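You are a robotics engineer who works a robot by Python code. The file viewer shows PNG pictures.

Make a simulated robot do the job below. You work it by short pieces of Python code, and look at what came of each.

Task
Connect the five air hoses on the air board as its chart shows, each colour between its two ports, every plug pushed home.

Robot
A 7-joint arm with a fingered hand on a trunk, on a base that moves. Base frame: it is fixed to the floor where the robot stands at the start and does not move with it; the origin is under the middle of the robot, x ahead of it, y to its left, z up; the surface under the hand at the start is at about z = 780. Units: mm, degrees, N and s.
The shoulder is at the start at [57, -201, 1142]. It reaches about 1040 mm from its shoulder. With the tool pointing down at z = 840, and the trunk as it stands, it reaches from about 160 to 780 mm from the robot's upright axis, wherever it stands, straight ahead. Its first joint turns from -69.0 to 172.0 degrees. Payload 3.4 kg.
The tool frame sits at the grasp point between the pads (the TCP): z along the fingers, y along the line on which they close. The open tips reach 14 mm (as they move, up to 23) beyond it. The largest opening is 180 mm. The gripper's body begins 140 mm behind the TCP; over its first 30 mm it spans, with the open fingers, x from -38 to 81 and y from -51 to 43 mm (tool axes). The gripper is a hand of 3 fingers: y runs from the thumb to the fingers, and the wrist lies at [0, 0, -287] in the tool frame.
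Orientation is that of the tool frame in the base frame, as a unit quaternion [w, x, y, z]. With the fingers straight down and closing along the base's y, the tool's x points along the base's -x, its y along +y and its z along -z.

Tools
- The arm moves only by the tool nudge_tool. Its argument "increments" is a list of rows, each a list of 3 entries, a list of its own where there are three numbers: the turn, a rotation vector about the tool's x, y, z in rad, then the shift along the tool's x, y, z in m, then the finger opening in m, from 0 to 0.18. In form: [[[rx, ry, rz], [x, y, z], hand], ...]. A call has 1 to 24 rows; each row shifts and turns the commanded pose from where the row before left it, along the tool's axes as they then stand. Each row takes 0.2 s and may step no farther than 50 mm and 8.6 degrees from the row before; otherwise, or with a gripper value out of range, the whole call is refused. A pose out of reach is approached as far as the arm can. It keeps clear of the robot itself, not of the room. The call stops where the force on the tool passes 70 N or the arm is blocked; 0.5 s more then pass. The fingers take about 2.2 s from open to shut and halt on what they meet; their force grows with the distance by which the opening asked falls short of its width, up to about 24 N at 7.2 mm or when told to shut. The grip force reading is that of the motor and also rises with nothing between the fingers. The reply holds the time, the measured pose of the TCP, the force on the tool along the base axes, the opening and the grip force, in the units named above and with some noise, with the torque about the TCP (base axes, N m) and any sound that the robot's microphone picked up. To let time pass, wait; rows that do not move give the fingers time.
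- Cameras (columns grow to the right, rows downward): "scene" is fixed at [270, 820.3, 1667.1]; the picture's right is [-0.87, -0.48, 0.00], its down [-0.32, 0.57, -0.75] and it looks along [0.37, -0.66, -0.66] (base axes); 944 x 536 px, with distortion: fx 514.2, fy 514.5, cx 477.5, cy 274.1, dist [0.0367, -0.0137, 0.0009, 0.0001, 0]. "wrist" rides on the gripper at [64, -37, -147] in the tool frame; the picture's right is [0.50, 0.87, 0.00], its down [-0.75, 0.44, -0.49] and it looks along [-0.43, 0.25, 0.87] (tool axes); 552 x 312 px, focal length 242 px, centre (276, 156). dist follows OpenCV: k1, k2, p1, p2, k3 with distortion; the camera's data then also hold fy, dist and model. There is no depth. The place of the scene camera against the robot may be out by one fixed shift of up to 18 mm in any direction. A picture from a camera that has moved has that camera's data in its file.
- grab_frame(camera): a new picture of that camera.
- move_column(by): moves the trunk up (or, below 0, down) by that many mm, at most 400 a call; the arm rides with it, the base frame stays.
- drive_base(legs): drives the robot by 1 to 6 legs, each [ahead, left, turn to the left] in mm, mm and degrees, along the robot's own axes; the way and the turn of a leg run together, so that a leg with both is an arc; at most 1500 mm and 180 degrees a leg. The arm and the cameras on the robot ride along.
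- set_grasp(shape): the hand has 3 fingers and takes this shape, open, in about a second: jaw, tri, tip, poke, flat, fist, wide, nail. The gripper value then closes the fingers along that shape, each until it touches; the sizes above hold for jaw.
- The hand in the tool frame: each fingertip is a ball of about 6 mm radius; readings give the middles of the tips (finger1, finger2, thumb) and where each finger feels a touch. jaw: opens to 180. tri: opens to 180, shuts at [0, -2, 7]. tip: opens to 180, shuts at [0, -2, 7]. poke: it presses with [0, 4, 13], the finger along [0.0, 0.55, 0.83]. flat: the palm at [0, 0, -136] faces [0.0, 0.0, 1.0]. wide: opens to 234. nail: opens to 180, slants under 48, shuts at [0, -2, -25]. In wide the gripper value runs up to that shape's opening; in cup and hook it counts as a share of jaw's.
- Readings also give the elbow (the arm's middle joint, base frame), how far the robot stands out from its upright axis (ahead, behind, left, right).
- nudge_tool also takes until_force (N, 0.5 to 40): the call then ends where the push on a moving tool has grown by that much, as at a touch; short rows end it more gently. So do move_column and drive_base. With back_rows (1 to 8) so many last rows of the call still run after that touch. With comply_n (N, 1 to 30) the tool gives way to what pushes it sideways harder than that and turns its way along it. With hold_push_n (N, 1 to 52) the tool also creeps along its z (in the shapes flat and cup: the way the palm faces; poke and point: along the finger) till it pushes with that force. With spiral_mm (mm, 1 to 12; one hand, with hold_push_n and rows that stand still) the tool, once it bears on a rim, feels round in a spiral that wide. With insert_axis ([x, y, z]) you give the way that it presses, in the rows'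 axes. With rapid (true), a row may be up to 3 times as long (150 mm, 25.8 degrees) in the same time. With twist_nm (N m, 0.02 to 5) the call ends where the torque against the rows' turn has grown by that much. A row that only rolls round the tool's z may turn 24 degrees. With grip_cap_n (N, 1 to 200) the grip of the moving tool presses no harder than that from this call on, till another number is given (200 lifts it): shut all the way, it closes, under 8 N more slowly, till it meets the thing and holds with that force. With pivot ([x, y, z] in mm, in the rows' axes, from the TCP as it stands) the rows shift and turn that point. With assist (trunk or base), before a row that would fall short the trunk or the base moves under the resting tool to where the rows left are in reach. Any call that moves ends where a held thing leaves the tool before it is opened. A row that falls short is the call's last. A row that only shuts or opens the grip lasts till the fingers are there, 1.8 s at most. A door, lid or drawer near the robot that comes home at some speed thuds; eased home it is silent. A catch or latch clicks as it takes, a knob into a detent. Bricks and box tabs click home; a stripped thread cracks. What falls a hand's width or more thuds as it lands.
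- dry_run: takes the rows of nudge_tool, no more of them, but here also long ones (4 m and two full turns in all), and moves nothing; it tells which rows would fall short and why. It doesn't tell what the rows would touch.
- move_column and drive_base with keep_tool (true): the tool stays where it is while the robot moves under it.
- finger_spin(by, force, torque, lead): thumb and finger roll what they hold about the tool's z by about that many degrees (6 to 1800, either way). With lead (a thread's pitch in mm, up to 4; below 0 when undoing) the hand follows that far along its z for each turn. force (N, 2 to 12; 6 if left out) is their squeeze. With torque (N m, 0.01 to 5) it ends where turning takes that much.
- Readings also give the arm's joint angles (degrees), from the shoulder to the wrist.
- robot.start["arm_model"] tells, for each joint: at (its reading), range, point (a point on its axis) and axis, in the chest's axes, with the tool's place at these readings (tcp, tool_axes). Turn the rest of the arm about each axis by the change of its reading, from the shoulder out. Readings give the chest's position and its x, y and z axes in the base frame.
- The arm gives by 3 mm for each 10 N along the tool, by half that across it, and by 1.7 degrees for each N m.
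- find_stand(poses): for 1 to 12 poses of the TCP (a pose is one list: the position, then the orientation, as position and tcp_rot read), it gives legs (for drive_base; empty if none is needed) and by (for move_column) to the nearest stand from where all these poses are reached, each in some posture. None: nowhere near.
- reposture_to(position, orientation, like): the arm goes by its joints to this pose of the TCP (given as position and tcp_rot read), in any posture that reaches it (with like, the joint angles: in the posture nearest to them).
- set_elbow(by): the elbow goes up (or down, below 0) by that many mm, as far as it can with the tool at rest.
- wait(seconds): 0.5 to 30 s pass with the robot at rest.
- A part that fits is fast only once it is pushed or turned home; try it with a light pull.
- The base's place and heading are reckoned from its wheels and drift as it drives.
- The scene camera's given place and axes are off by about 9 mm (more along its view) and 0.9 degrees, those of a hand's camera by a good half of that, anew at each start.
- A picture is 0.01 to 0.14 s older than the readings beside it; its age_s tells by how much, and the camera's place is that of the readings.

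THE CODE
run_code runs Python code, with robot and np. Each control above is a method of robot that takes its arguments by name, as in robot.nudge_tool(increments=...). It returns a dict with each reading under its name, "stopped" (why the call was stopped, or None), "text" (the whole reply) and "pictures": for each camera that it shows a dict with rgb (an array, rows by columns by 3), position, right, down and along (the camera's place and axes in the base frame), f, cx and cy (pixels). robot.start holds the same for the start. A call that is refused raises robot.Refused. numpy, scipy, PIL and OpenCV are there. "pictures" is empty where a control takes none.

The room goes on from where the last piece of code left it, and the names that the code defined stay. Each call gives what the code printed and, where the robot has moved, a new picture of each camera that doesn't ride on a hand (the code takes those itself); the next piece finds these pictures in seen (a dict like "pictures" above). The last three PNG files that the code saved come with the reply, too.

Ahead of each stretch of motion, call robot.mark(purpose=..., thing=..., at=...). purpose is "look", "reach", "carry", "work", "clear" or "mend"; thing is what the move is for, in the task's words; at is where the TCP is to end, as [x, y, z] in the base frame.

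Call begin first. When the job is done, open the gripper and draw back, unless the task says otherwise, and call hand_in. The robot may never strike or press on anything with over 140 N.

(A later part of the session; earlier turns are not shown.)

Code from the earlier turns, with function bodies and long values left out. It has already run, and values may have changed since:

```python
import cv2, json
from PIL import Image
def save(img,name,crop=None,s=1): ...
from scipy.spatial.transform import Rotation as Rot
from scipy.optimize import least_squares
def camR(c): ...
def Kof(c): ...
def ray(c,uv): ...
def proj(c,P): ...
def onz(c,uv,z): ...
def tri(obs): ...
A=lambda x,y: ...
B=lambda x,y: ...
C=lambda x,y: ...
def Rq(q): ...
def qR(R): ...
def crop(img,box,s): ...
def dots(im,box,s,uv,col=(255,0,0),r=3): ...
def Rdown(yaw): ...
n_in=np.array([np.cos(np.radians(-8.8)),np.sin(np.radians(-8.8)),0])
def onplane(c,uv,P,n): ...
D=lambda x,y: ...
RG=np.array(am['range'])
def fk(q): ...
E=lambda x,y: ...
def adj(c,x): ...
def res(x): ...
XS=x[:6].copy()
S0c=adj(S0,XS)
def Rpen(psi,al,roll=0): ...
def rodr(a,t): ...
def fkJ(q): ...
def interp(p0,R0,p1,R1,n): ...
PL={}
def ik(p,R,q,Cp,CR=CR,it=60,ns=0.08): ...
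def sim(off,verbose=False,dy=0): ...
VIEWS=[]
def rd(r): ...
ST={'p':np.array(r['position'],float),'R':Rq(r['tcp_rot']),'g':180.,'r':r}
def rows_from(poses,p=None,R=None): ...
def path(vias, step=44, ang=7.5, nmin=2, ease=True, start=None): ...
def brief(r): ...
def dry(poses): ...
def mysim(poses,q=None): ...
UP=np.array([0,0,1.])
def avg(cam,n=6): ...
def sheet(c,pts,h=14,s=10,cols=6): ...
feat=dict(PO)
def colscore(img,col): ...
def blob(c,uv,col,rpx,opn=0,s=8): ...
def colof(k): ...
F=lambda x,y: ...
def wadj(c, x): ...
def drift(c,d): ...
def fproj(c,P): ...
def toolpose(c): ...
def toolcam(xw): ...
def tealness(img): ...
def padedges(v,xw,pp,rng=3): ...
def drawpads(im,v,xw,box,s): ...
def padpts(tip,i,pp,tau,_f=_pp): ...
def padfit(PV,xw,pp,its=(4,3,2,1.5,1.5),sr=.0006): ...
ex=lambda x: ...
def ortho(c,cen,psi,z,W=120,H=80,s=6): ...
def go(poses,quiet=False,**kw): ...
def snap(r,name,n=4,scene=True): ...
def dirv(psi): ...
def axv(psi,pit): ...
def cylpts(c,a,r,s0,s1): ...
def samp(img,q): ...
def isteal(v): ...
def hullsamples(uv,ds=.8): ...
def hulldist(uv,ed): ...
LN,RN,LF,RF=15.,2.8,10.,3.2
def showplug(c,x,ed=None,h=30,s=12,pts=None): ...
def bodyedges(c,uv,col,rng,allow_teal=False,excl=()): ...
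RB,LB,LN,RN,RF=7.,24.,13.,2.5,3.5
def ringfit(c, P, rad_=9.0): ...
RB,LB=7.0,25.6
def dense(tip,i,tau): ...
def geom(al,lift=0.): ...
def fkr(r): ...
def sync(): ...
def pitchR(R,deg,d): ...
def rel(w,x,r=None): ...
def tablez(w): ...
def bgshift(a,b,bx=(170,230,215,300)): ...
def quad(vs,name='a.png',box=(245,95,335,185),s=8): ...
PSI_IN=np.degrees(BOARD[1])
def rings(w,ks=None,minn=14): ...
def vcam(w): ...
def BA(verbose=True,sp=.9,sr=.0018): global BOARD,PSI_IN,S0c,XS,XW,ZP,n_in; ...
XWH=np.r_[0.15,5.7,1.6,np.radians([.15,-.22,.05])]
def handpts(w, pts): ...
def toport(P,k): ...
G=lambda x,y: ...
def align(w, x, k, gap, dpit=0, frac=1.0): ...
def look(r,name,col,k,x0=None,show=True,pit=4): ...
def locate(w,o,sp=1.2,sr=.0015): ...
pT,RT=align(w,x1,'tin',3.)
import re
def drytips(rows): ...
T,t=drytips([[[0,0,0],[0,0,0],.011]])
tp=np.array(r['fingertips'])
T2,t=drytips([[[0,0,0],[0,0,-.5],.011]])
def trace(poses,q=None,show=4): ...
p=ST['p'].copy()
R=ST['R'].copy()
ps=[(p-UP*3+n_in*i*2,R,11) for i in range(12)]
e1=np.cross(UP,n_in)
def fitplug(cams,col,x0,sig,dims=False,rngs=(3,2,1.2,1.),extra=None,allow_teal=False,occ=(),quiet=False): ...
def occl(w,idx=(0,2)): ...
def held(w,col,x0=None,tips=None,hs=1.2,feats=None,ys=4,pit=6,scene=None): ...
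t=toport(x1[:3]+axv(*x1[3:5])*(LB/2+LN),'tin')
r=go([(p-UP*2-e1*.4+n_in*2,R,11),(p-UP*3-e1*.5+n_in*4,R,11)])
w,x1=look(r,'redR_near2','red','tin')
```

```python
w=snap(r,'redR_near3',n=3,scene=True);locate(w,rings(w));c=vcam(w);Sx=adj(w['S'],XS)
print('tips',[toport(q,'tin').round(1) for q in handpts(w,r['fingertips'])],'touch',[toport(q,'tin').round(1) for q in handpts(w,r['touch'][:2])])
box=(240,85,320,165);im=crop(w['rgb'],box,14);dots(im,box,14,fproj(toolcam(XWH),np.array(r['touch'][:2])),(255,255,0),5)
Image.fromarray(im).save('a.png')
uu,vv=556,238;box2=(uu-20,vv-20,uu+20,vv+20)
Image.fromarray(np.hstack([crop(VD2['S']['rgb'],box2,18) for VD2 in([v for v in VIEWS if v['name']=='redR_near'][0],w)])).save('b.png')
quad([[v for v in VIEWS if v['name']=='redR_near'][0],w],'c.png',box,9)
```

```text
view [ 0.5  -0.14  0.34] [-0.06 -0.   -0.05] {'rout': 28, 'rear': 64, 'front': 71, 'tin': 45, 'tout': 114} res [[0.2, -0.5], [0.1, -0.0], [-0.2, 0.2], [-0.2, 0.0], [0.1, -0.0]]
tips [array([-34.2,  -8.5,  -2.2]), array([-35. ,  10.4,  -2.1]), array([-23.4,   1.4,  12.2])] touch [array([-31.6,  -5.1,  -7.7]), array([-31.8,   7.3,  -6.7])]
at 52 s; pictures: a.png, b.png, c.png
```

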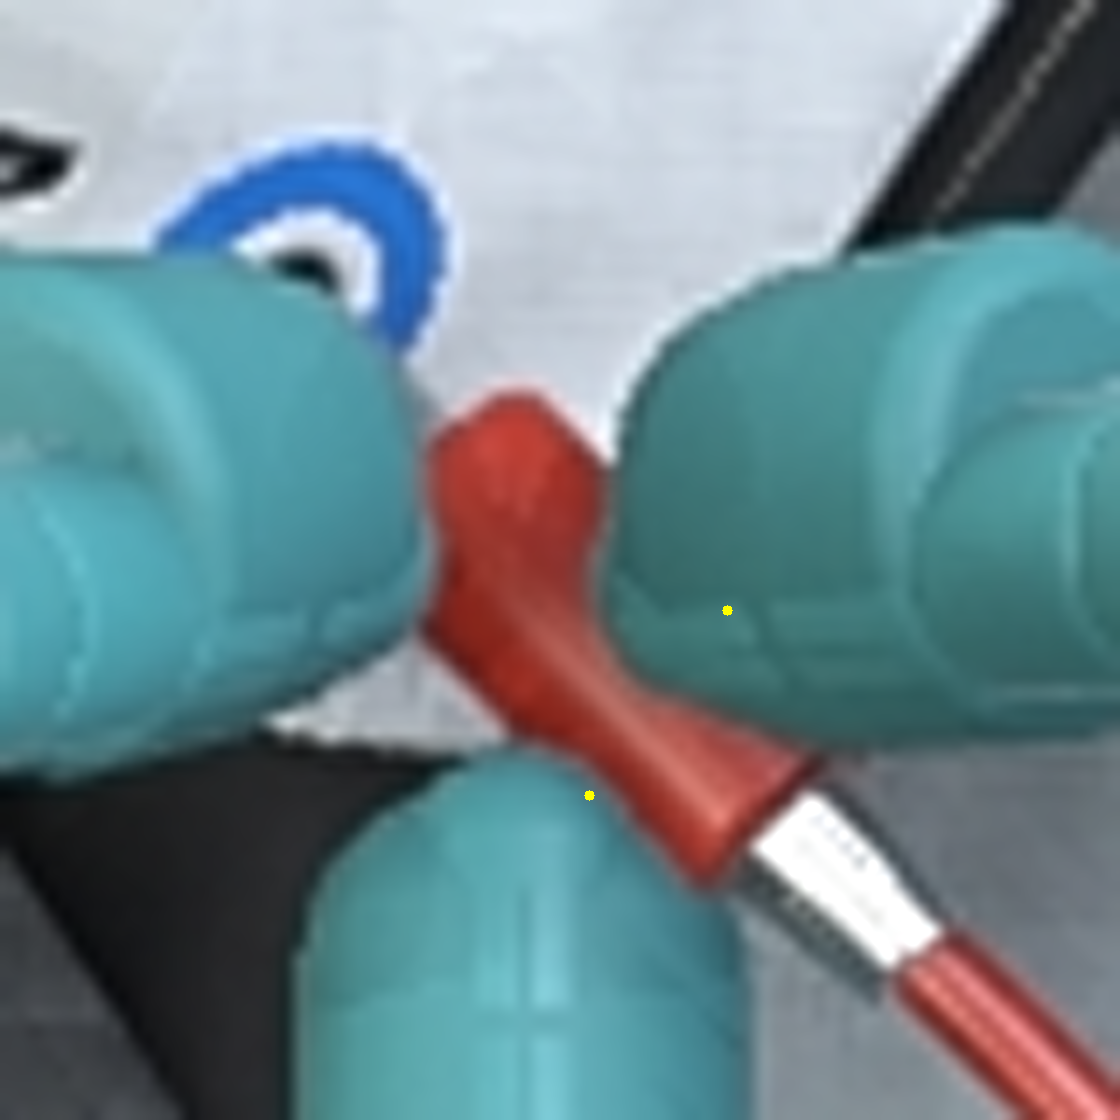

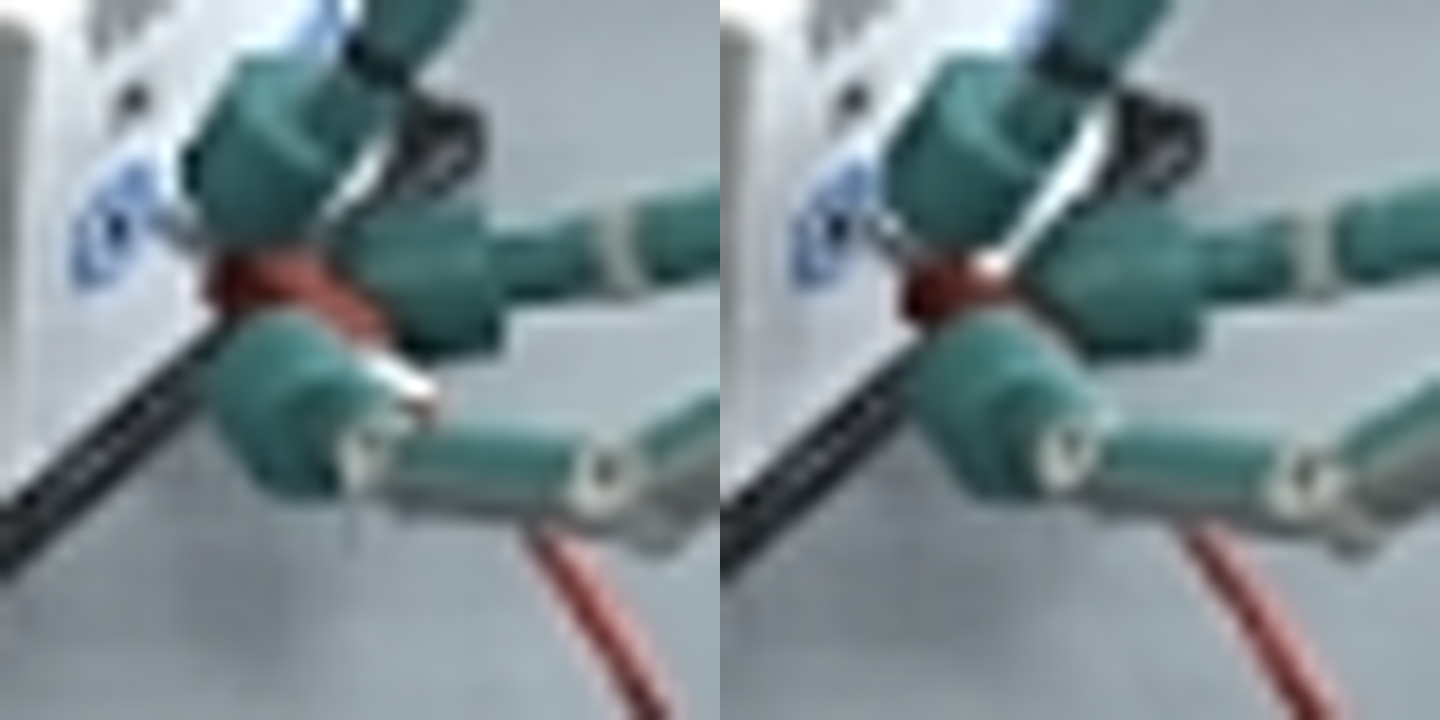

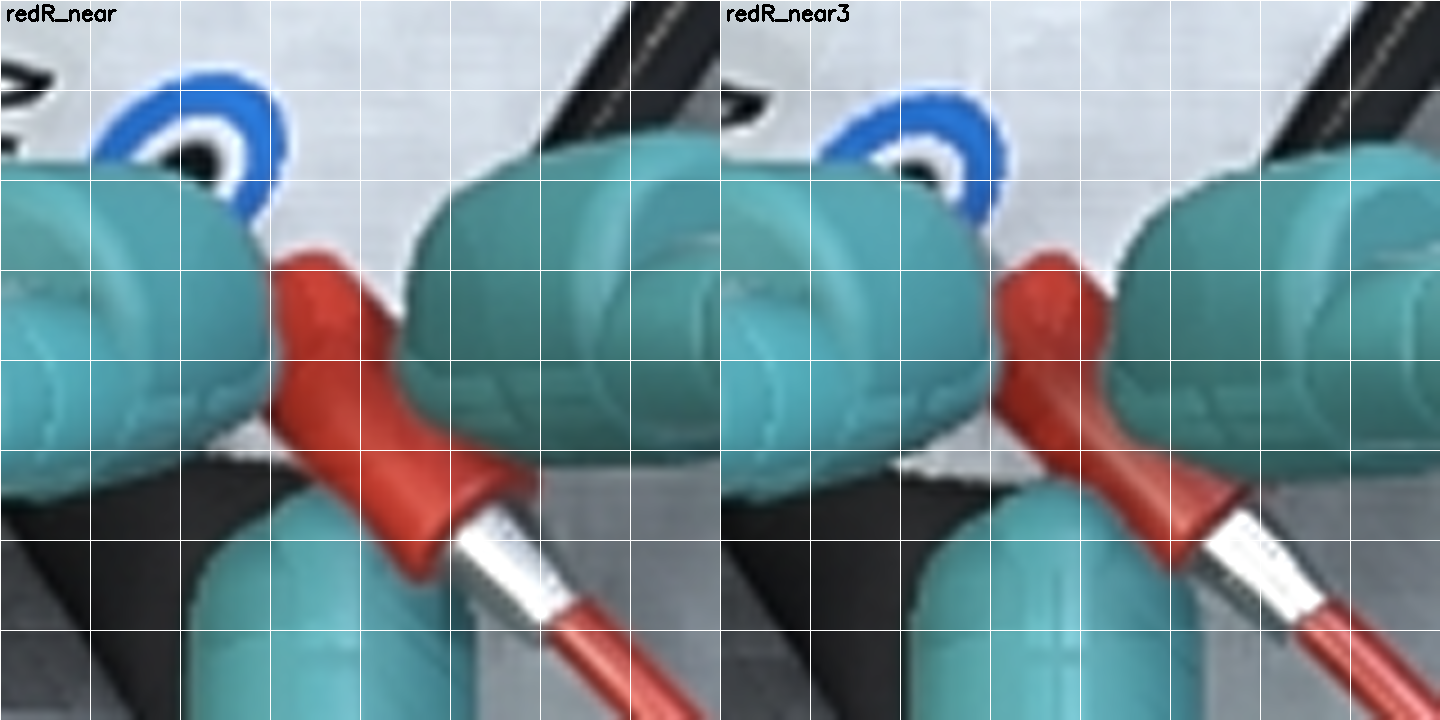

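```python
pdown=feat['tin']-n_in*62;pdown[2]=800
robot.mark(purpose='mend',thing='red hose, right plug',at=[float(v) for v in pdown])
Rg=Rpen(PSI_IN,33)
P=path([(ST['p']-n_in*14-UP*8,Rpen(PSI_IN,35.5),11),(pdown,Rg,11)],step=16,ang=3)
trace(P)
r=go(P)
w=snap(r,'redR_down',n=2);locate(w,rings(w))
save(w['rgb'],'a.png',(200,50,360,210),7)
```

```text
3 [ 59.  78. -99.  71. -86.  -8.   3.] 0.0 [ 123. -222. 1199.] sv 0.047
4 [ 59.  78. -99.  70. -87.  -9.   4.] 0.0 [ 125. -222. 1197.] sv 0.052
t 54.0 stop None p [635.0, -268.4, 800.9] F [0.1, 0.0, 0.9] T [0.01, 0.02, -0.05] w 10.6 gf 0.0 q [50.0, 78.2, -78.7, 77.8, -159.6, 7.5, 71.4] el [119.0, -217.9, 1194.2]
    {'fingertips': [[9.6, 5.9, 7.7], [-10.1, 5.8, 8.3], [-0.3, -11.9, 7.0]], "joints allow a turn about the tool's z of": [170.0, -250.0]}
    at [ 635.   -267.85  800.23] miss [-0.73 -0.31  0.23] [-0.12  0.2  -0.04]
  view [ 0.68 -0.2   0.26] [-0.02 -0.01 -0.  ] {'front': 63, 'tin': 106, 'tout': 73} res [[0.1, 0.0], [-0.0, -0.0], [-0.0, 0.0]]
at 54 s; pictures: scene, a.png
```

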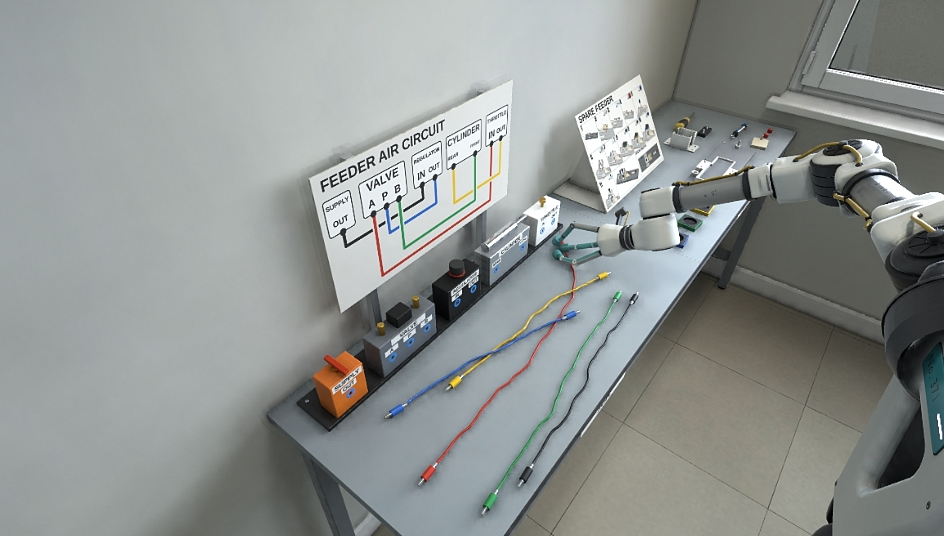

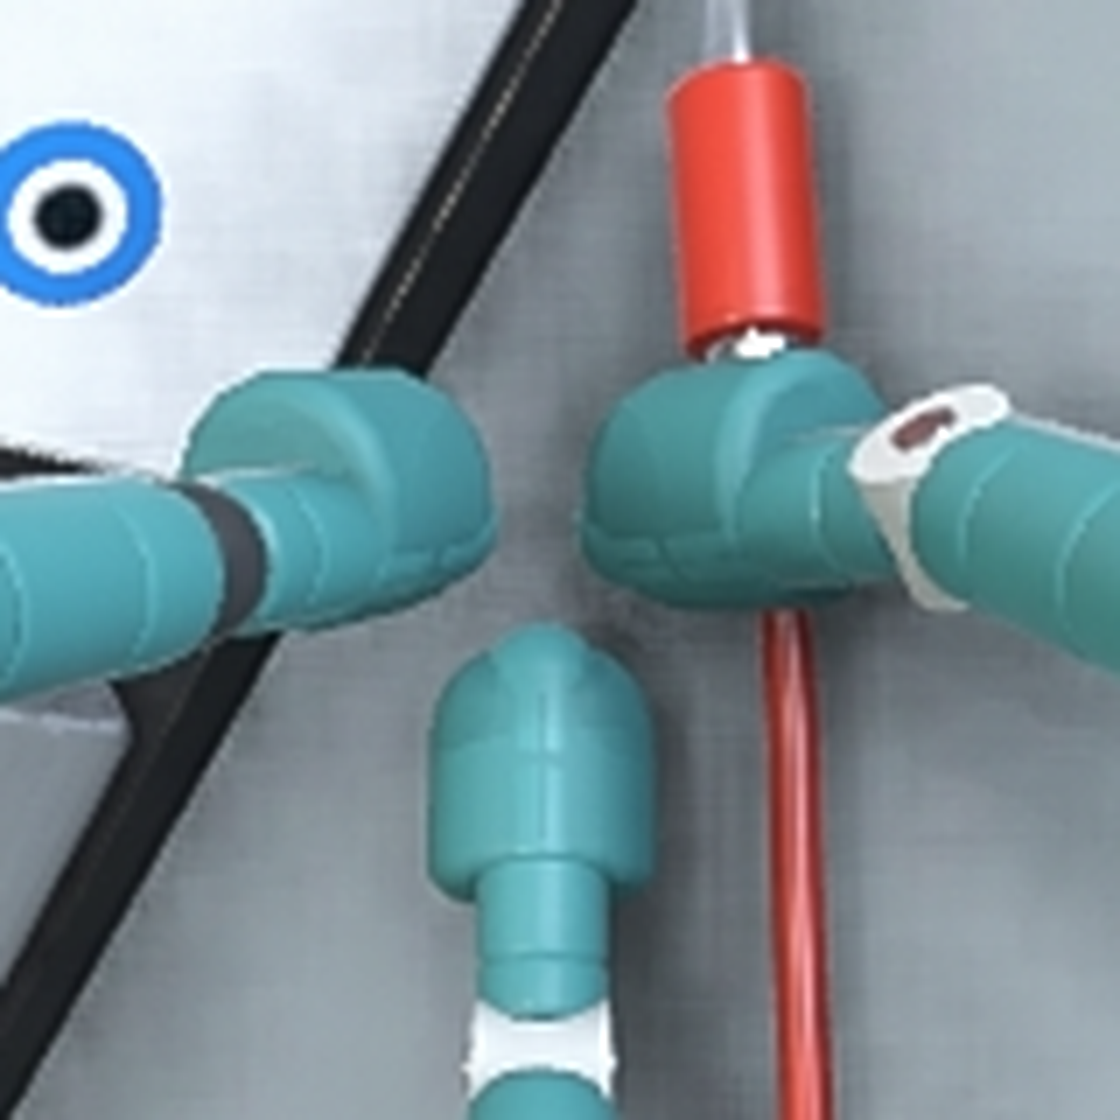

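```python
c=vcam(w);P0=onz(c,(200+750/7,50+205/7),787);P1=onz(c,(200+735/7,50+80/7),787);print(P0,np.degrees(np.arctan2(*(P1-P0)[1::-1])))
xr,ed=fitplug([c],'red',np.r_[P0,-55,0],[5,5,2,15,1]);Image.fromarray(showplug(c,xr,ed[0],40,10)).save('a.png')
for k in PL: PL[k]=(feat[k],PL[k][1])
PL['redR']=(xr[:3],xr[3])
seq=[('redR','tin'),('blueR','rout'),('yelL','rear'),('yelR','tout'),('blueL','P'),('redL','A'),('grL','B'),('bkL','sup'),('grR','front'),('bkR','rin')]
def sim(bx,by,dz,ai=25,verbose=False):
    C2=np.array([bx+8,by-3,1263+dz]);CR2=np.eye(3)
    if dz<-20: C2[0]+=min(30,-dz*.25);CR2=Rot.from_euler('y',min(7,-dz*.05),degrees=True).as_matrix()
    p,R=PL['redR'][0]+UP*40,Rpen(PL['redR'][1],50);q,e,el=ik(p,R,np.array([80,60,-110,80,20,-40,-70.]),C2,CR2,it=80,ns=.1);Q=[];me=0;els=[];sv=[]
    for a,b in seq:
        for nm,(p1,R1) in ((a,(PL[a][0]+UP*10,Rpen(PL[a][1],50))),(b,(feat[b]-20*n_in,Rpen(-8.3,ai)))):
            for pp_,RR in interp(p,R,p1,R1,14):
                q,e,el=ik(pp_,RR,q,C2,CR2,it=6,ns=.1);me=max(me,e)
            p,R=p1,R1;Q.append(q);els.append(el);sv.append(np.linalg.svd(fkJ(q)[3])[1][-1])
            if verbose: print(nm,q.round(0),round(e,1),el.round(0),round(sv[-1],2))
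    Q=np.array(Q);return (np.minimum(Q-RG[:,0],RG[:,1]-Q).min(0)).round(0),round(float(me),1),np.array(els)[:,2].min().round(),np.round(min(sv),2)
for bx,by,dz in[(5,150,-120),(60,150,-120),(60,150,-40),(60,100,-100),(100,100,-60),(100,150,0),(60,200,-60),(100,50,-100)]: print(bx,by,dz,sim(bx,by,dz))
```

```text
[ 646.67 -308.62  787.  ] -44.92669405010591
red fit [ 646.29 -307.61  787.86  -47.24   -0.88] sd [0.67 0.12 0.61 1.06 1.32] n [109] rms 0.31
5 150 -120 (array([55.,  3.,  0.,  5., 66.,  2., 39.]), 14.9, np.float64(1000.0), np.float64(0.22))
60 150 -120 (array([54.,  3.,  0., 12., 63.,  0., 34.]), 6.3, np.float64(773.0), np.float64(0.14))
60 150 -40 (array([63.,  2.,  1., 22., 76.,  1., 38.]), 1.6, np.float64(846.0), np.float64(0.23))
60 100 -100 (array([59.,  0.,  0., 20., 62.,  0., 41.]), 59.3, np.float64(798.0), np.float64(0.15))
100 100 -60 (array([59.,  0.,  1., 19., 67.,  1., 42.]), 55.4, np.float64(827.0), np.float64(0.21))
100 150 0 (array([56.,  2.,  2., 23., 81.,  1., 41.]), 3.7, np.float64(880.0), np.float64(0.26))
60 200 -60 (array([61., 13.,  1., 15., 76.,  1., 34.]), 0.3, np.float64(823.0), np.float64(0.18))
100 50 -100 (array([59.,  0.,  1., 13., 57.,  0., 41.]), 162.6, np.float64(793.0), np.float64(0.14))
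at 54 s; pictures: a.png
```

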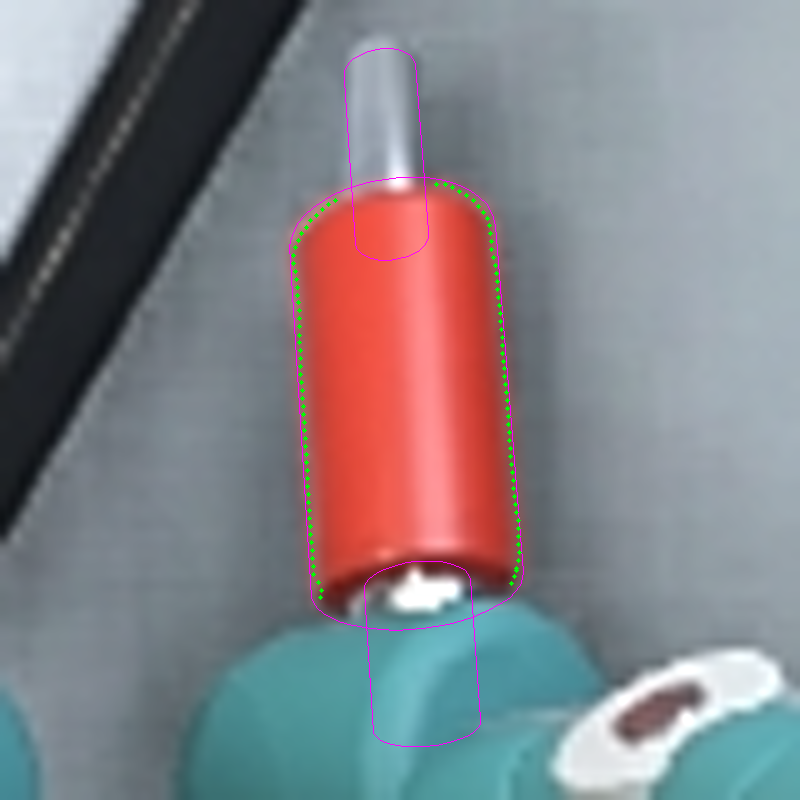

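```python
LN=13.8;LB=25.4;AL=43
psi=xr[3];d=dirv(psi);Rg=Rpen(psi,AL);hov=xr[:3]-Rg[:,2]*60+UP*25
r=ST['r'];q0=np.array(r['joint angles']);Cq=np.array(r['chest position']);CRq=np.array(r['chest axes']).T
plift=ST['p']-n_in*25+UP*60
ql=trace(path([(plift,ST['R'],20)]),show=10)
for seed in([70,70,-110,75,20,-35,-80],[55,70,-90,75,10,-35,-80]):
    q1,e,el=ik(hov,Rg,np.array(seed,float),Cq,CRq,it=60,ns=.05);print(q1.round(),e,el)
    for t in np.linspace(0,1,7):
        p_,R_,pts=fk(ql+(q1-ql)*t);p_=CRq@p_+Cq;R_=CRq@R_
        pr=[p_+R_@np.array(v) for v in([0,0,14],[52,30,-68],[-52,30,-68],[0,-70,-60],[81,-51,-147])]
        print('  ',p_.round(),'lowest',round(min(v[2] for v in pr)),'to face',round(BOARD[2]-max(v@n_in for v in pr)))
print(onz(S0c,(607,212),780),onz(S0c,(552,193),780),hov)
```

```text
2 [  68.   87.  -95.   87. -147.    9.   61.] 0.0 [  82. -235. 1238.] sv 0.058
[  70.   74. -104.   97.   21.  -58.  -72.] 5.129449543857601e-13 [ 156.83 -213.16 1204.95]
   [ 607. -262.  865.] lowest 857 to face 80
   [ 638. -152.  897.] lowest 891 to face 64
   [ 675. -103.  962.] lowest 939 to face 34
   [ 707. -121. 1012.] lowest 977 to face -1
   [ 718. -183. 1011.] lowest 979 to face -21
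   [ 691. -248.  951.] lowest 939 to face -2
   [ 617. -275.  854.] lowest 844 to face 72
[ 57.  74. -88.  97.  20. -60. -76.] 6.570851689178187e-13 [ 147.47 -212.42 1184.43]
   [ 607. -262.  865.] lowest 857 to face 80
   [ 641. -151.  902.] lowest 896 to face 61
   [ 680. -102.  972.] lowest 948 to face 30
   [ 711. -123. 1027.] lowest 990 to face -6
   [ 721. -189. 1026.] lowest 991 to face -24
   [ 692. -254.  960.] lowest 946 to face -4
   [ 617. -275.  854.] lowest 844 to face 72
[ 590.25 -523.64  780.  ] [ 777.2 -539.2  780. ] [ 616.5  -275.39  853.78]
at 54 s; pictures: none, as the robot has not moved
```

```python
robot.mark(purpose='mend',thing='red hose, right plug',at=[float(v) for v in hov])
plift=ST['p']-n_in*25+UP*65
r=go(path([(plift,ST['R'],20)],step=30))
ql=np.array(r['joint angles']);Cq=np.array(r['chest position']);CRq=np.array(r['chest axes']).T
q1=ql.copy();q1[4]+=180;q1[5]*=-1;q1[6]-=180;print(q1)
for t in np.linspace(0,1,7):
    p_,R_,pts=fk(ql+(q1-ql)*t);p_=CRq@p_+Cq;R_=CRq@R_
    pr=[p_+R_@np.array(v) for v in([0,0,14],[52,30,-68],[-52,30,-68],[0,-70,-60],[81,-51,-147])]
    print('  ',p_.round(),'lowest',round(min(v[2] for v in pr)),'to face',round(BOARD[2]-max(v@n_in for v in pr)))
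```

```text
t 56.1 stop None p [611.1, -265.4, 868.0] F [-1.1, 0.4, -0.6] T [0.0, -0.03, 0.02] w 19.2 gf 0.1 q [56.4, 87.2, -82.2, 86.2, -138.8, 8.9, 52.4] el [78.0, -229.9, 1236.7]
    {'fingertips': [[13.5, 8.6, 7.5], [-13.8, 8.5, 8.1], [0.7, -16.9, 7.4]], "joints allow a turn about the tool's z of": [250.0, -250.0]}
    at [ 610.74 -264.63  867.12] miss [ 0.48 -0.4   1.89] [ 0.02 -0.06 -0.04]
[  56.4   87.2  -82.2   86.2   41.2   -8.9 -127.6]
   [ 608. -265.  871.] lowest 863 to face 78
   [ 624. -222.  896.] lowest 889 to face 68
   [ 647. -207.  938.] lowest 931 to face 47
   [ 668. -226.  979.] lowest 972 to face 24
   [ 678. -268. 1000.] lowest 994 to face 7
   [ 673. -318.  993.] lowest 987 to face 6
   [ 653. -353.  960.] lowest 952 to face 21
at 56 s; pictures: scene
```

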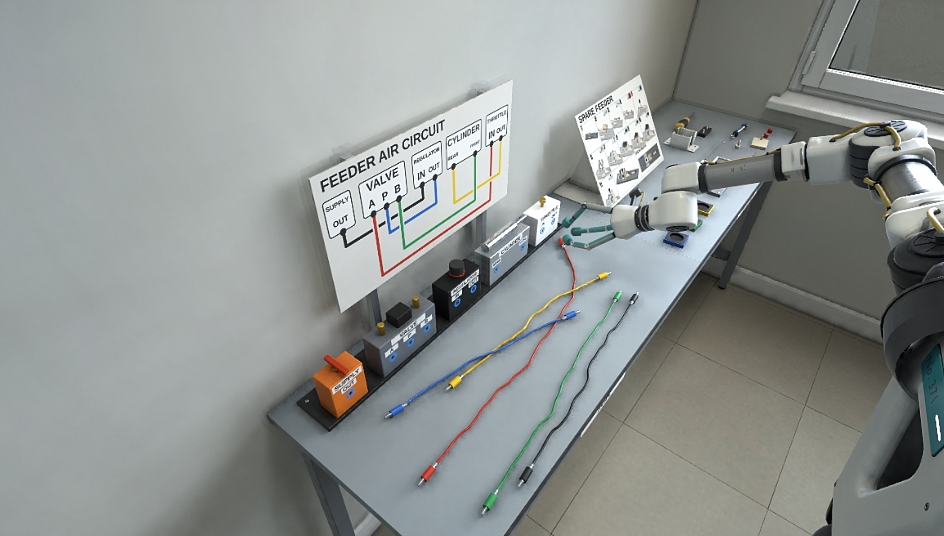

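```python
def jpath(qa,qb,verbose=False):
    lo=1e9;cl=1e9;L=0;pv=None
    for t in np.linspace(0,1,15):
        p_,R_,pts=fk(qa+(qb-qa)*t);p_=CRq@p_+Cq;R_=CRq@R_
        pr=[p_+R_@np.array(v) for v in([0,0,14],[52,30,-68],[-52,30,-68],[0,-70,-60],[81,-51,-147])]
        lo=min(lo,min(v[2] for v in pr));cl=min(cl,BOARD[2]-max(v@n_in for v in pr));L+=0 if pv is None else np.linalg.norm(p_-pv);pv=p_
        if verbose: print(p_.round(),end=' ')
    return round(lo),round(cl),round(L)
for psi_,al_,pos in[(-8.3,33,ST['p']),(-8.3,43,ST['p']),(0,43,ST['p']),(10,43,ST['p']),(-20,43,ST['p']),(-47,43,hov)]:
    for seed in([56,87,-82,86,20,-15,-100],[75,80,-110,86,10,-15,-80],[40,80,-60,86,-30,-20,-70]):
        q1,e,el=ik(pos,Rpen(psi_,al_),np.array(seed,float),Cq,CRq,it=60,ns=.0);print(psi_,al_,q1.round(),round(e,1),jpath(ql,q1))
```

```text
-8.3 33 [ 32.  86. -70.  84. -52.  -8. -34.] 0.0 (854, 75, 100)
-8.3 33 [ 47.  86. -85.  83. -56.  -8. -29.] 0.0 (854, 75, 92)
-8.3 33 [ 23.  86. -60.  84. -49.  -8. -38.] 0.0 (855, 75, 108)
-8.3 43 [  52.   87.  -87.   96.   25.  -17. -109.] 0.0 (857, 40, 291)
-8.3 43 [  81.   86. -118.   95.   20.  -16. -103.] 0.0 (857, 45, 271)
-8.3 43 [  44.   87.  -78.   96.   26.  -18. -110.] 0.0 (857, 38, 299)
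0 43 [  57.   87.  -90.   95.   46.  -12. -136.] 0.0 (857, 36, 296)
0 43 [  94.   87. -130.   94.   39.   -9. -127.] 0.0 (857, 45, 264)
0 43 [  52.   87.  -85.   95.   47.  -12. -136.] 0.0 (857, 35, 299)
10 43 [ 109.   85. -139.   93.   90.  -11. -172.] 51.5 (858, 14, 362)
10 43 [ 105.   83. -147.   79.    1.   14.  -92.] 0.0 (833, 77, 124)
10 43 [ 29.  83. -59.  73. -34.  22. -66.] 0.0 (835, 77, 60)
-20 43 [ 51.  85. -85.  99.  18. -31. -94.] 0.0 (857, 25, 365)
-20 43 [  79.   85. -116.   99.   15.  -29.  -89.] 0.0 (857, 30, 345)
-20 43 [ 42.  84. -75.  99.  18. -32. -96.] 0.0 (857, 23, 375)
-47 43 [ 53.  74. -83.  97.  20. -60. -78.] 0.0 (844, -23, 558)
-47 43 [  76.   74. -112.   98.   22.  -57.  -71.] 0.0 (844, -18, 515)
-47 43 [ 43.  72. -70.  97.  19. -62. -82.] 0.0 (844, -26, 584)
at 56 s; pictures: none, as the robot has not moved
```

```python
pt=ST['p'].copy();Rt=Rpen(-12,33)
q1,e,el=ik(pt,Rt,np.array([50,86,-88,83,-50,-10,-35.]),Cq,CRq,it=60,ns=0);print(q1.round(),e,jpath(ql,q1,True))
r=robot.reposture_to(position=[float(v) for v in pt],orientation=qR(Rt),like=[float(v) for v in q1]);ST['r']=r;sync();brief(r)
P=path([(hov,Rg,22)],step=30);trace(P,show=2)
```

```text
[ 608. -265.  871.] [ 607. -246.  867.] [ 606. -230.  865.] [ 607. -216.  866.] [ 608. -205.  868.] [ 610. -198.  871.] [ 612. -193.  875.] [ 615. -192.  878.] [ 617. -194.  881.] [ 620. -200.  884.] [ 621. -208.  884.] [ 621. -219.  883.] [ 620. -233.  880.] [ 616. -248.  875.] [ 611. -265.  867.] [ 52.  86. -93.  88. -34. -15. -48.] 1.4685950379724985e-13 (858, 71, 160)
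t 59.4 stop None p [610.7, -265.3, 868.0] F [-0.2, -0.6, 0.7] T [0.0, 0.02, -0.01] w 19.3 gf 0.1 q [57.1, 86.8, -81.8, 90.5, -153.6, 15.8, 69.4] el [80.9, -230.3, 1238.3]
    {'fingertips': [[13.5, 8.6, 7.5], [-13.8, 8.5, 8.1], [0.7, -16.9, 7.4]]}
1 [  58.   85.  -80.   93. -153.   29.   74.] 0.0 [  92. -232. 1229.] sv 0.181
3 [  60.   80.  -78.   92. -150.   44.   79.] 0.0 [ 119. -225. 1216.] sv 0.28
5 [  61.   75.  -77.   89. -147.   57.   82.] 0.0 [ 150. -215. 1202.] sv 0.358
6 [  62.   74.  -77.   88. -147.   59.   82.] 0.0 [ 156. -212. 1200.] sv 0.372
at 59 s; pictures: scene
```

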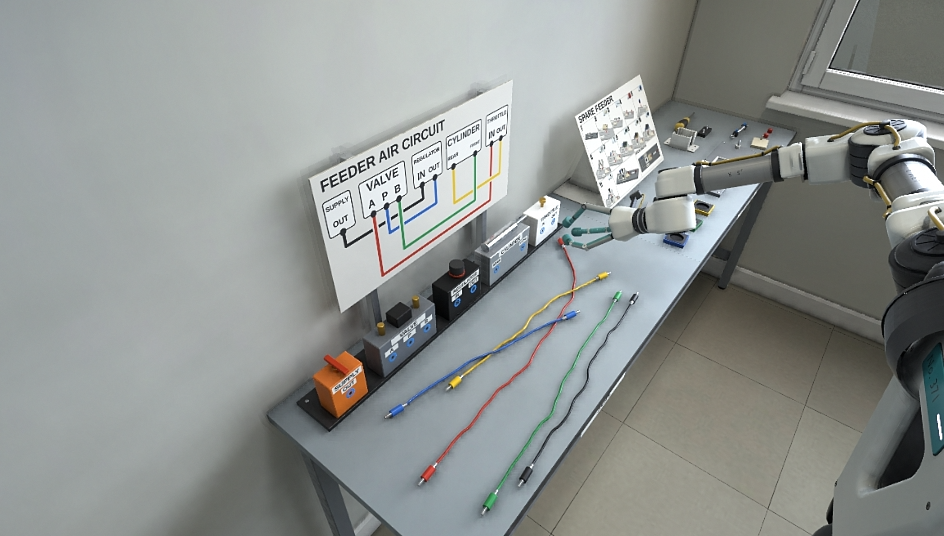

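```python
def sim(bx,by,dz,ai=43,verbose=False):
    C2=np.array([bx+8,by-3,1263+dz]);CR2=Rot.from_euler('y',1.7+min(9,-dz*.047),degrees=True).as_matrix();C2[0]+=min(45,-dz*.25)
    p,R=hov,Rg;q=np.array([62,74,-77,88,-147,59,82.]);Q=[];me=0;els=[];sv=[]
    for t in np.linspace(0,1,12): q,e,el=ik(p,R,q,Cq+(C2-Cq)*t,CR2,it=6,ns=.05)
    for a,b in seq:
        for nm,(p1,R1) in ((a,(PL[a][0]+UP*10,Rpen(PL[a][1],43))),(b,(feat[b]-20*n_in,Rpen(-8.3,ai)))):
            for pp_,RR in interp(p,R,p1,R1,14):
                q,e,el=ik(pp_,RR,q,C2,CR2,it=6,ns=.1);me=max(me,e)
            p,R=p1,R1;Q.append(q);els.append(el);sv.append(np.linalg.svd(fkJ(q)[3])[1][-1])
            if verbose: print(nm,q.round(0),round(e,1),el.round(0),round(sv[-1],2))
    Q=np.array(Q);return (np.minimum(Q-RG[:,0],RG[:,1]-Q).min(0)).round(0),round(float(me),1),np.array(els)[:,2].min().round(),np.round(min(sv),2)
for bx,by,dz in[(5,352,-120),(5,352,-200),(5,250,-120),(5,180,-120),(40,220,-80),(5,220,-60),(-30,220,-160)]: print(bx,by,dz,sim(bx,by,dz))
sim(5,220,-100,verbose=True)
```

```text
5 352 -120 (array([44., 34.,  0., 27., 23.,  0., 19.]), 0.0, np.float64(1063.0), np.float64(0.14))
5 352 -200 (array([46., 35., 27., 21., 29.,  0., 18.]), 0.2, np.float64(1036.0), np.float64(0.21))
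5 250 -120 (array([45., 10.,  0.,  8., 19.,  0., 10.]), 13.1, np.float64(1057.0), np.float64(0.16))
5 180 -120 (array([48.,  7.,  0., 28., 12.,  1.,  5.]), 1.3, np.float64(1062.0), np.float64(0.15))
40 220 -80 (array([54., 16.,  0., 25., 12.,  1.,  4.]), 0.0, np.float64(1080.0), np.float64(0.14))
5 220 -60 (array([60., 12.,  0., 33., 10.,  0., 12.]), 0.1, np.float64(1077.0), np.float64(0.13))
-30 220 -160 (array([36., 12.,  1., 29., 21.,  1., 12.]), 0.0, np.float64(1035.0), np.float64(0.19))
redR [  71.   69.  -76.   98. -147.   74.   86.] 0.0 [ 208. -329. 1100.] 0.45
tin [  73.   80.  -79.   94. -123.   37.   39.] 0.0 [ 146. -354. 1130.] 0.22
blueR [  93.   25. -110.   67.  -97.  114.  163.] 0.0 [ 413. -119. 1131.] 0.41
rout [ 109.   40. -121.  102. -138.   57.   94.] 0.0 [ 362. -206. 1216.] 0.35
yelL [ 117.   17. -147.   85. -156.  -25.   77.] 0.0 [ 411.  -78. 1273.] 0.37
rear [ 116.   49. -131.  105. -139.   48.   91.] 0.0 [ 313. -257. 1235.] 0.3
yelR [  99.   44. -117.   76. -105.  107.  150.] 0.0 [ 351. -227. 1160.] 0.44
tout [ 113.   81. -127.   88. -110.   25.   31.] 0.0 [ 141. -357. 1170.] 0.15
blueL [ 82.  21. -98.  62. -59.  34. -52.] 0.0 [ 412.  -90. 1068.] 0.27
P [ 101.   12. -111.   83. -133.   68.   95.] 0.0 [ 436.  -33. 1183.] 0.4
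redL [ 118.   -6. -147.   80. -135.  -22.   71.] 0.0 [ 417.   78. 1280.] 0.3
A [  99.    5. -108.   75. -132.   69.   93.] 0.0 [ 440.   13. 1171.] 0.4
grL [ 118.    4. -138.  101. -128.   -7.   53.] 0.0 [ 420.   14. 1283.] 0.23
B [  93.   23.  -99.   90. -141.   73.   88.] 0.0 [ 420. -102. 1139.] 0.44
bkL [ 118.   15. -141.  111. -118.   -6.   33.] 0.0 [ 412.  -63. 1281.] 0.17
sup [  87.   -9.  -90.   54. -144.   74.   80.] 0.0 [ 423.  114. 1103.] 0.34
grR [  94.   51. -110.  111. -121.  112.  152.] 0.0 [ 319. -261. 1143.] 0.58
front [ 108.   69. -119.  102. -134.   42.   66.] 0.0 [ 216. -331. 1180.] 0.25
bkR [  93.   55. -110.  115. -120.  114.  155.] 0.0 [ 299. -278. 1139.] 0.58
rin [ 103.   34. -112.   99. -138.   64.   93.] 0.0 [ 387. -173. 1189.] 0.39
at 59 s; pictures: none, as the robot has not moved
```

```python
robot.mark(purpose='mend',thing='red hose, right plug',at=[float(v) for v in xr[:3]+UP*12])
r=go(P)
r=robot.move_column(by=-190,keep_tool=True);ST['r']=r;sync();brief(r);print(r['chest position'],r['trunk travel left (down, up)'],ST['p']-hov)
w=snap(r,'redR_hov2',n=3);locate(w,rings(w));c=vcam(w)
xr,ed=fitplug([c],'red',xr,[5,5,1,10,1],occ=occl(w,(0,1,2)));Image.fromarray(showplug(c,xr,ed[0],40,10)).save('a.png')
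save(w['rgb'],'b.png',None,2.5)
```

```text
t 62.0 stop None p [617.4, -276.0, 853.4] F [-1.2, -0.3, -0.7] T [-0.01, 0.02, 0.0] w 21.2 gf 0.2 q [61.0, 73.7, -75.7, 87.7, -147.0, 59.0, 81.9] el [155.4, -209.0, 1201.5]
    {'fingertips': [[15.1, 9.3, 6.5], [-15.1, 7.7, 8.1], [0.5, -17.2, 7.3]], "joints allow a turn about the tool's z of": [90.0, -270.0]}
    at [ 617.5  -275.7   852.97] miss [ 1.   -0.32 -0.81] [-0.15  0.11  0.17]
t 65.4 stop None p [617.6, -276.3, 853.6] F [0.1, 1.2, 0.1] T [0.0, 0.0, -0.02] w 21.2 gf 0.1 q [81.7, 88.7, -64.6, 104.7, -132.6, 74.3, 67.8] el [132.1, -232.1, 1071.8]
    {'fingertips': [[15.1, 9.3, 6.5], [-15.1, 7.7, 8.1], [0.5, -17.2, 7.3]]}
[72.1, 345.7, 1075.7] [-180.0, 362.0] [ 1.19 -0.62 -0.57]
  view [ 0.51 -0.13 -0.32] [ 0.01 -0.   -0.01] {'front': 78, 'tin': 76, 'tout': 61} res [[-0.0, -0.0], [-0.0, 0.0], [0.0, 0.0]]
red fit [ 646.66 -306.7   787.33  -48.25   -1.08] sd [0.92 0.45 1.13 1.69 1.02] n [33] rms 0.38
at 65 s; pictures: scene, a.png, b.png
```

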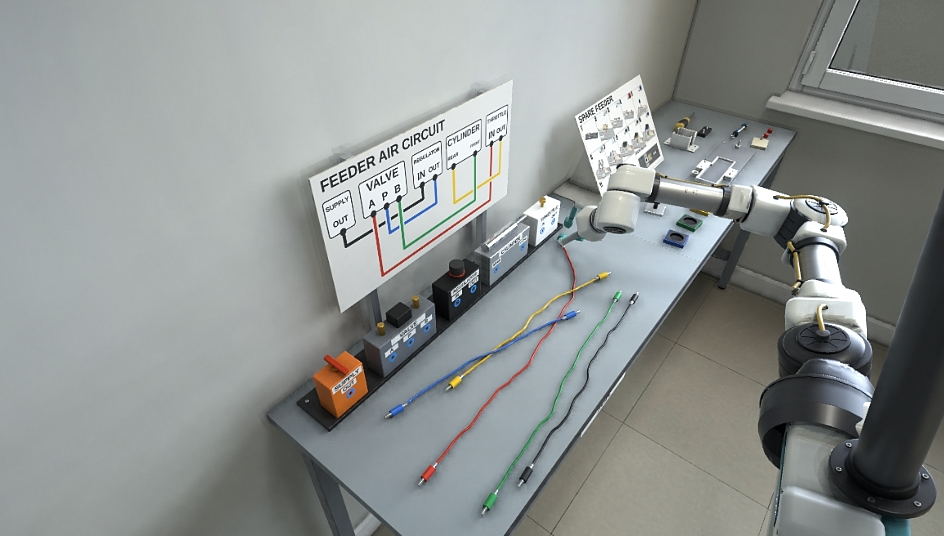

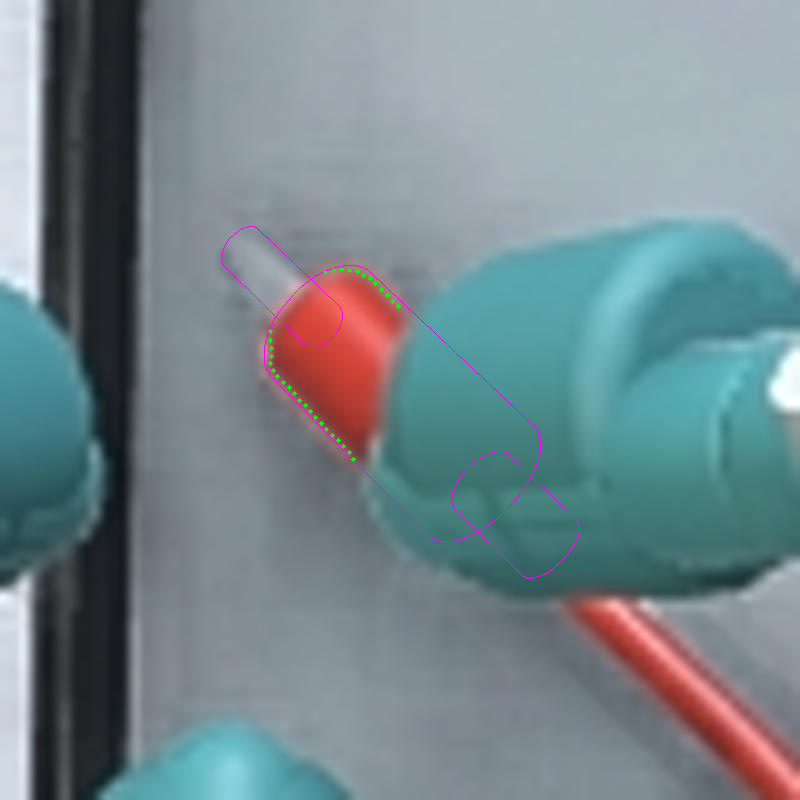

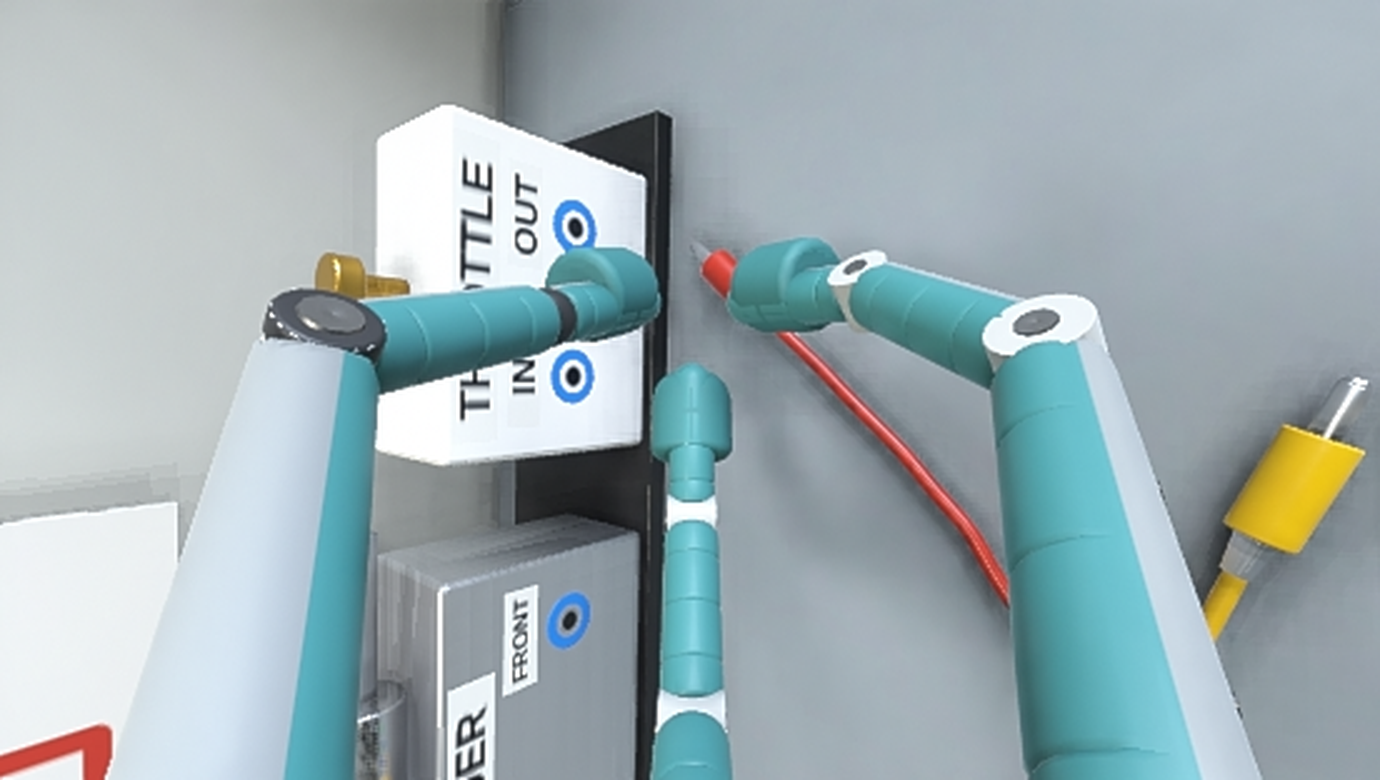

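```python
def tipsmid(w,g=None):
    g=w['r']['grip_width'] if g is None else g
    return handpts(w,[0,(g/2+6)/2,7.2])[0]
def astride(w,x,g=19,s=-6.,h=4.5,al=None):
    # hand pose with the two fingertips either side of the plug, h above its axis
    R=Rpen(x[3],al or AL);a=axv(x[3],0);tgt=x[:3]+a*s+UP*h
    return ST['p']+(tgt-R@np.array([0,(g/2+6)/2,7.2]))-handpts(w,[0,0,0])[0],R
def pinchrel(w,x):
    a=axv(x[3],x[4]);l2=np.cross(UP,a);l2/=np.linalg.norm(l2);return np.array([a,l2,np.cross(a,l2)])@(tipsmid(w)-x[:3])
xr[3]=-47.6
pT,RT=astride(w,xr)
r=go(path([(pT,RT,19)],step=20))
w=snap(r,'redR_pre2',n=2,scene=False);locate(w,rings(w));c=vcam(w)
xr2,ed=fitplug([c],'red',xr,[5,5,.7,5,.5],occ=occl(w),allow_teal=False);print('tips rel plug',pinchrel(w,xr2),pinchrel(w,xr))
Image.fromarray(showplug(c,xr2,ed[0],40,10)).save('a.png')
```

```text
t 66.8 stop None p [639.4, -302.4, 804.3] F [0.2, 0.3, 0.2] T [0.02, 0.0, -0.02] w 19.2 gf 0.1 q [77.8, 85.4, -66.7, 97.2, -135.6, 67.4, 68.9] el [150.2, -228.7, 1061.2]
    {'fingertips': [[14.6, 8.1, 6.9], [-13.4, 7.7, 8.6], [0.2, -15.8, 7.3]], "joints allow a turn about the tool's z of": [100.0, -240.0]}
    at [ 639.38 -301.69  803.38] miss [-2.    0.29 -0.85] [-0.04  0.07 -0.05]
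  view [ 1.58 -0.57  0.05] [-0.05 -0.01  0.  ] {'front': 58, 'tin': 106, 'tout': 81} res [[0.1, -0.1], [-0.1, 0.1], [-0.1, -0.0]]
red fit [ 647.11 -307.06  787.03  -50.57   -1.25] sd [0.5  0.25 0.64 1.02 0.53] n [50] rms 0.69
tips rel plug [-7.43 -1.14  3.63] [-6.9  -0.67  3.36]
at 67 s; pictures: scene, a.png
```

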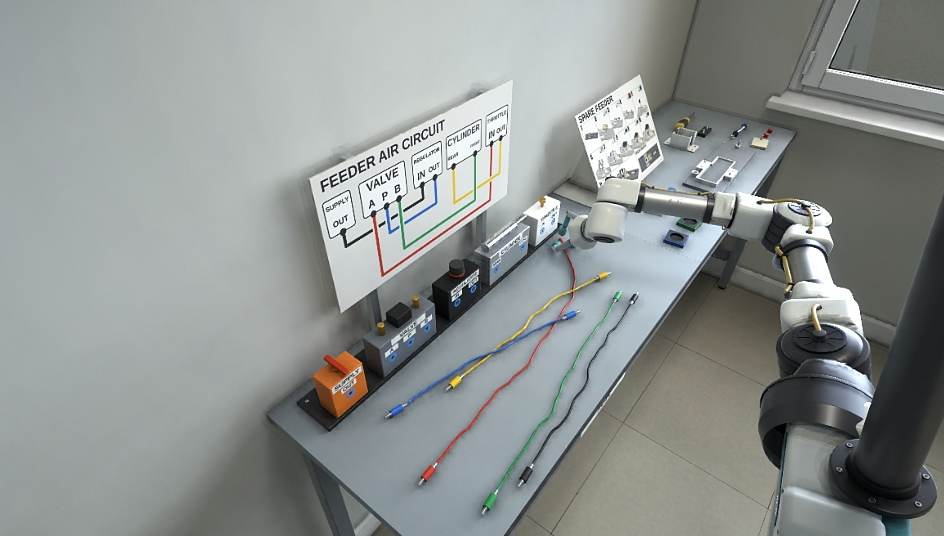

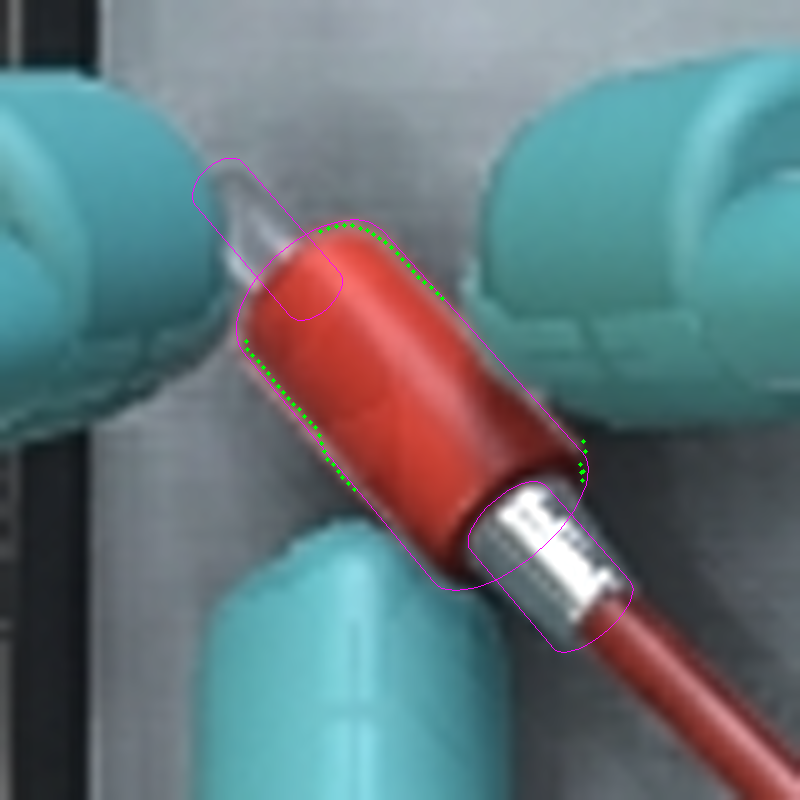

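```python
d=axv(-48.5,0);l=np.cross(UP,d);p=ST['p'].copy();R=ST['R'].copy()
r=go([(p+(d*1+l*1)*min(1,(i+1)/2)-UP*1.3*(i+1),R,19) for i in range(9)],until_force=2.5)
w1=snap(r,'touch',n=1,scene=False);locate(w1,rings(w1));print('table',tablez(w1),'tips rel',pinchrel(w1,xr2))
p=ST['p'].copy()
r=go([(p-UP*1.5,R,14),(p-UP*4,R,9.5)])
w2=snap(r,'pinch',n=1,scene=False);locate(w2,rings(w2));print('tips rel',pinchrel(w2,xr2))
quad([w1,w2])
```

```text
t 69.0 stop stopped in row 8: the force on the tool changed by as much as was asked; the commanded pose now lies on the row's line, as far along as the tool got p [641.7, -301.9, 798.3] F [0.5, -0.2, 0.5] T [0.01, 0.0, 0.01] w 18.5 gf 0.0 q [77.2, 85.0, -66.8, 96.7, -136.1, 66.8, 69.3] el [154.3, -226.7, 1056.9]
    {'fingertips': [[13.8, 7.1, 7.2], [-14.1, 8.5, 6.0], [0.2, -15.8, 7.3]], 'touch': [[12.1, 10.7, 15.2], [-11.5, 11.1, 14.4], None], "joints allow a turn about the tool's z of": [100.0, -240.0], 'stopped in row 8': "the force on the tool changed by as much as was asked; the commanded pose now lies on the row's line, as far along as the tool got"}
    at [ 642.01 -301.12  797.85] miss [1.22 0.66 6.17] [-0.04 -0.03  0.  ]
  view [ 0.32 -1.22 -1.14] [-0.03  0.01 -0.01] {'front': 47, 'tin': 111, 'tout': 92} res [[0.2, -0.2], [-0.0, 0.0], [-0.0, -0.0]]
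table 779.3490423340056 tips rel [-6.14  0.14 -2.51]
t 70.0 stop None p [641.9, -304.8, 799.3] F [-1.0, -0.6, 9.4] T [-0.05, -0.05, 0.0] w 14.2 gf 5.1 q [77.0, 85.0, -66.8, 96.4, -136.4, 66.3, 69.5] el [154.3, -226.7, 1056.9]
    {'fingertips': [[8.3, -2.2, 3.5], [-8.3, -4.6, 3.0], [0.4, -1.2, 0.7]], "joints allow a turn about the tool's z of": [100.0, -240.0]}
    at [ 641.89 -303.96  799.11] miss [-0.12 -2.84  5.25] [-0.33 -0.34 -0.  ]
  view [ 0.97 -0.41 -2.05] [-0.01  0.01 -0.02] {'front': 41, 'tin': 110, 'tout': 112} res [[-0.0, -0.4], [-0.0, 0.1], [0.0, 0.0]]
tips rel [-3.73 -0.86 -1.07]
at 70 s; pictures: scene, a.png
```

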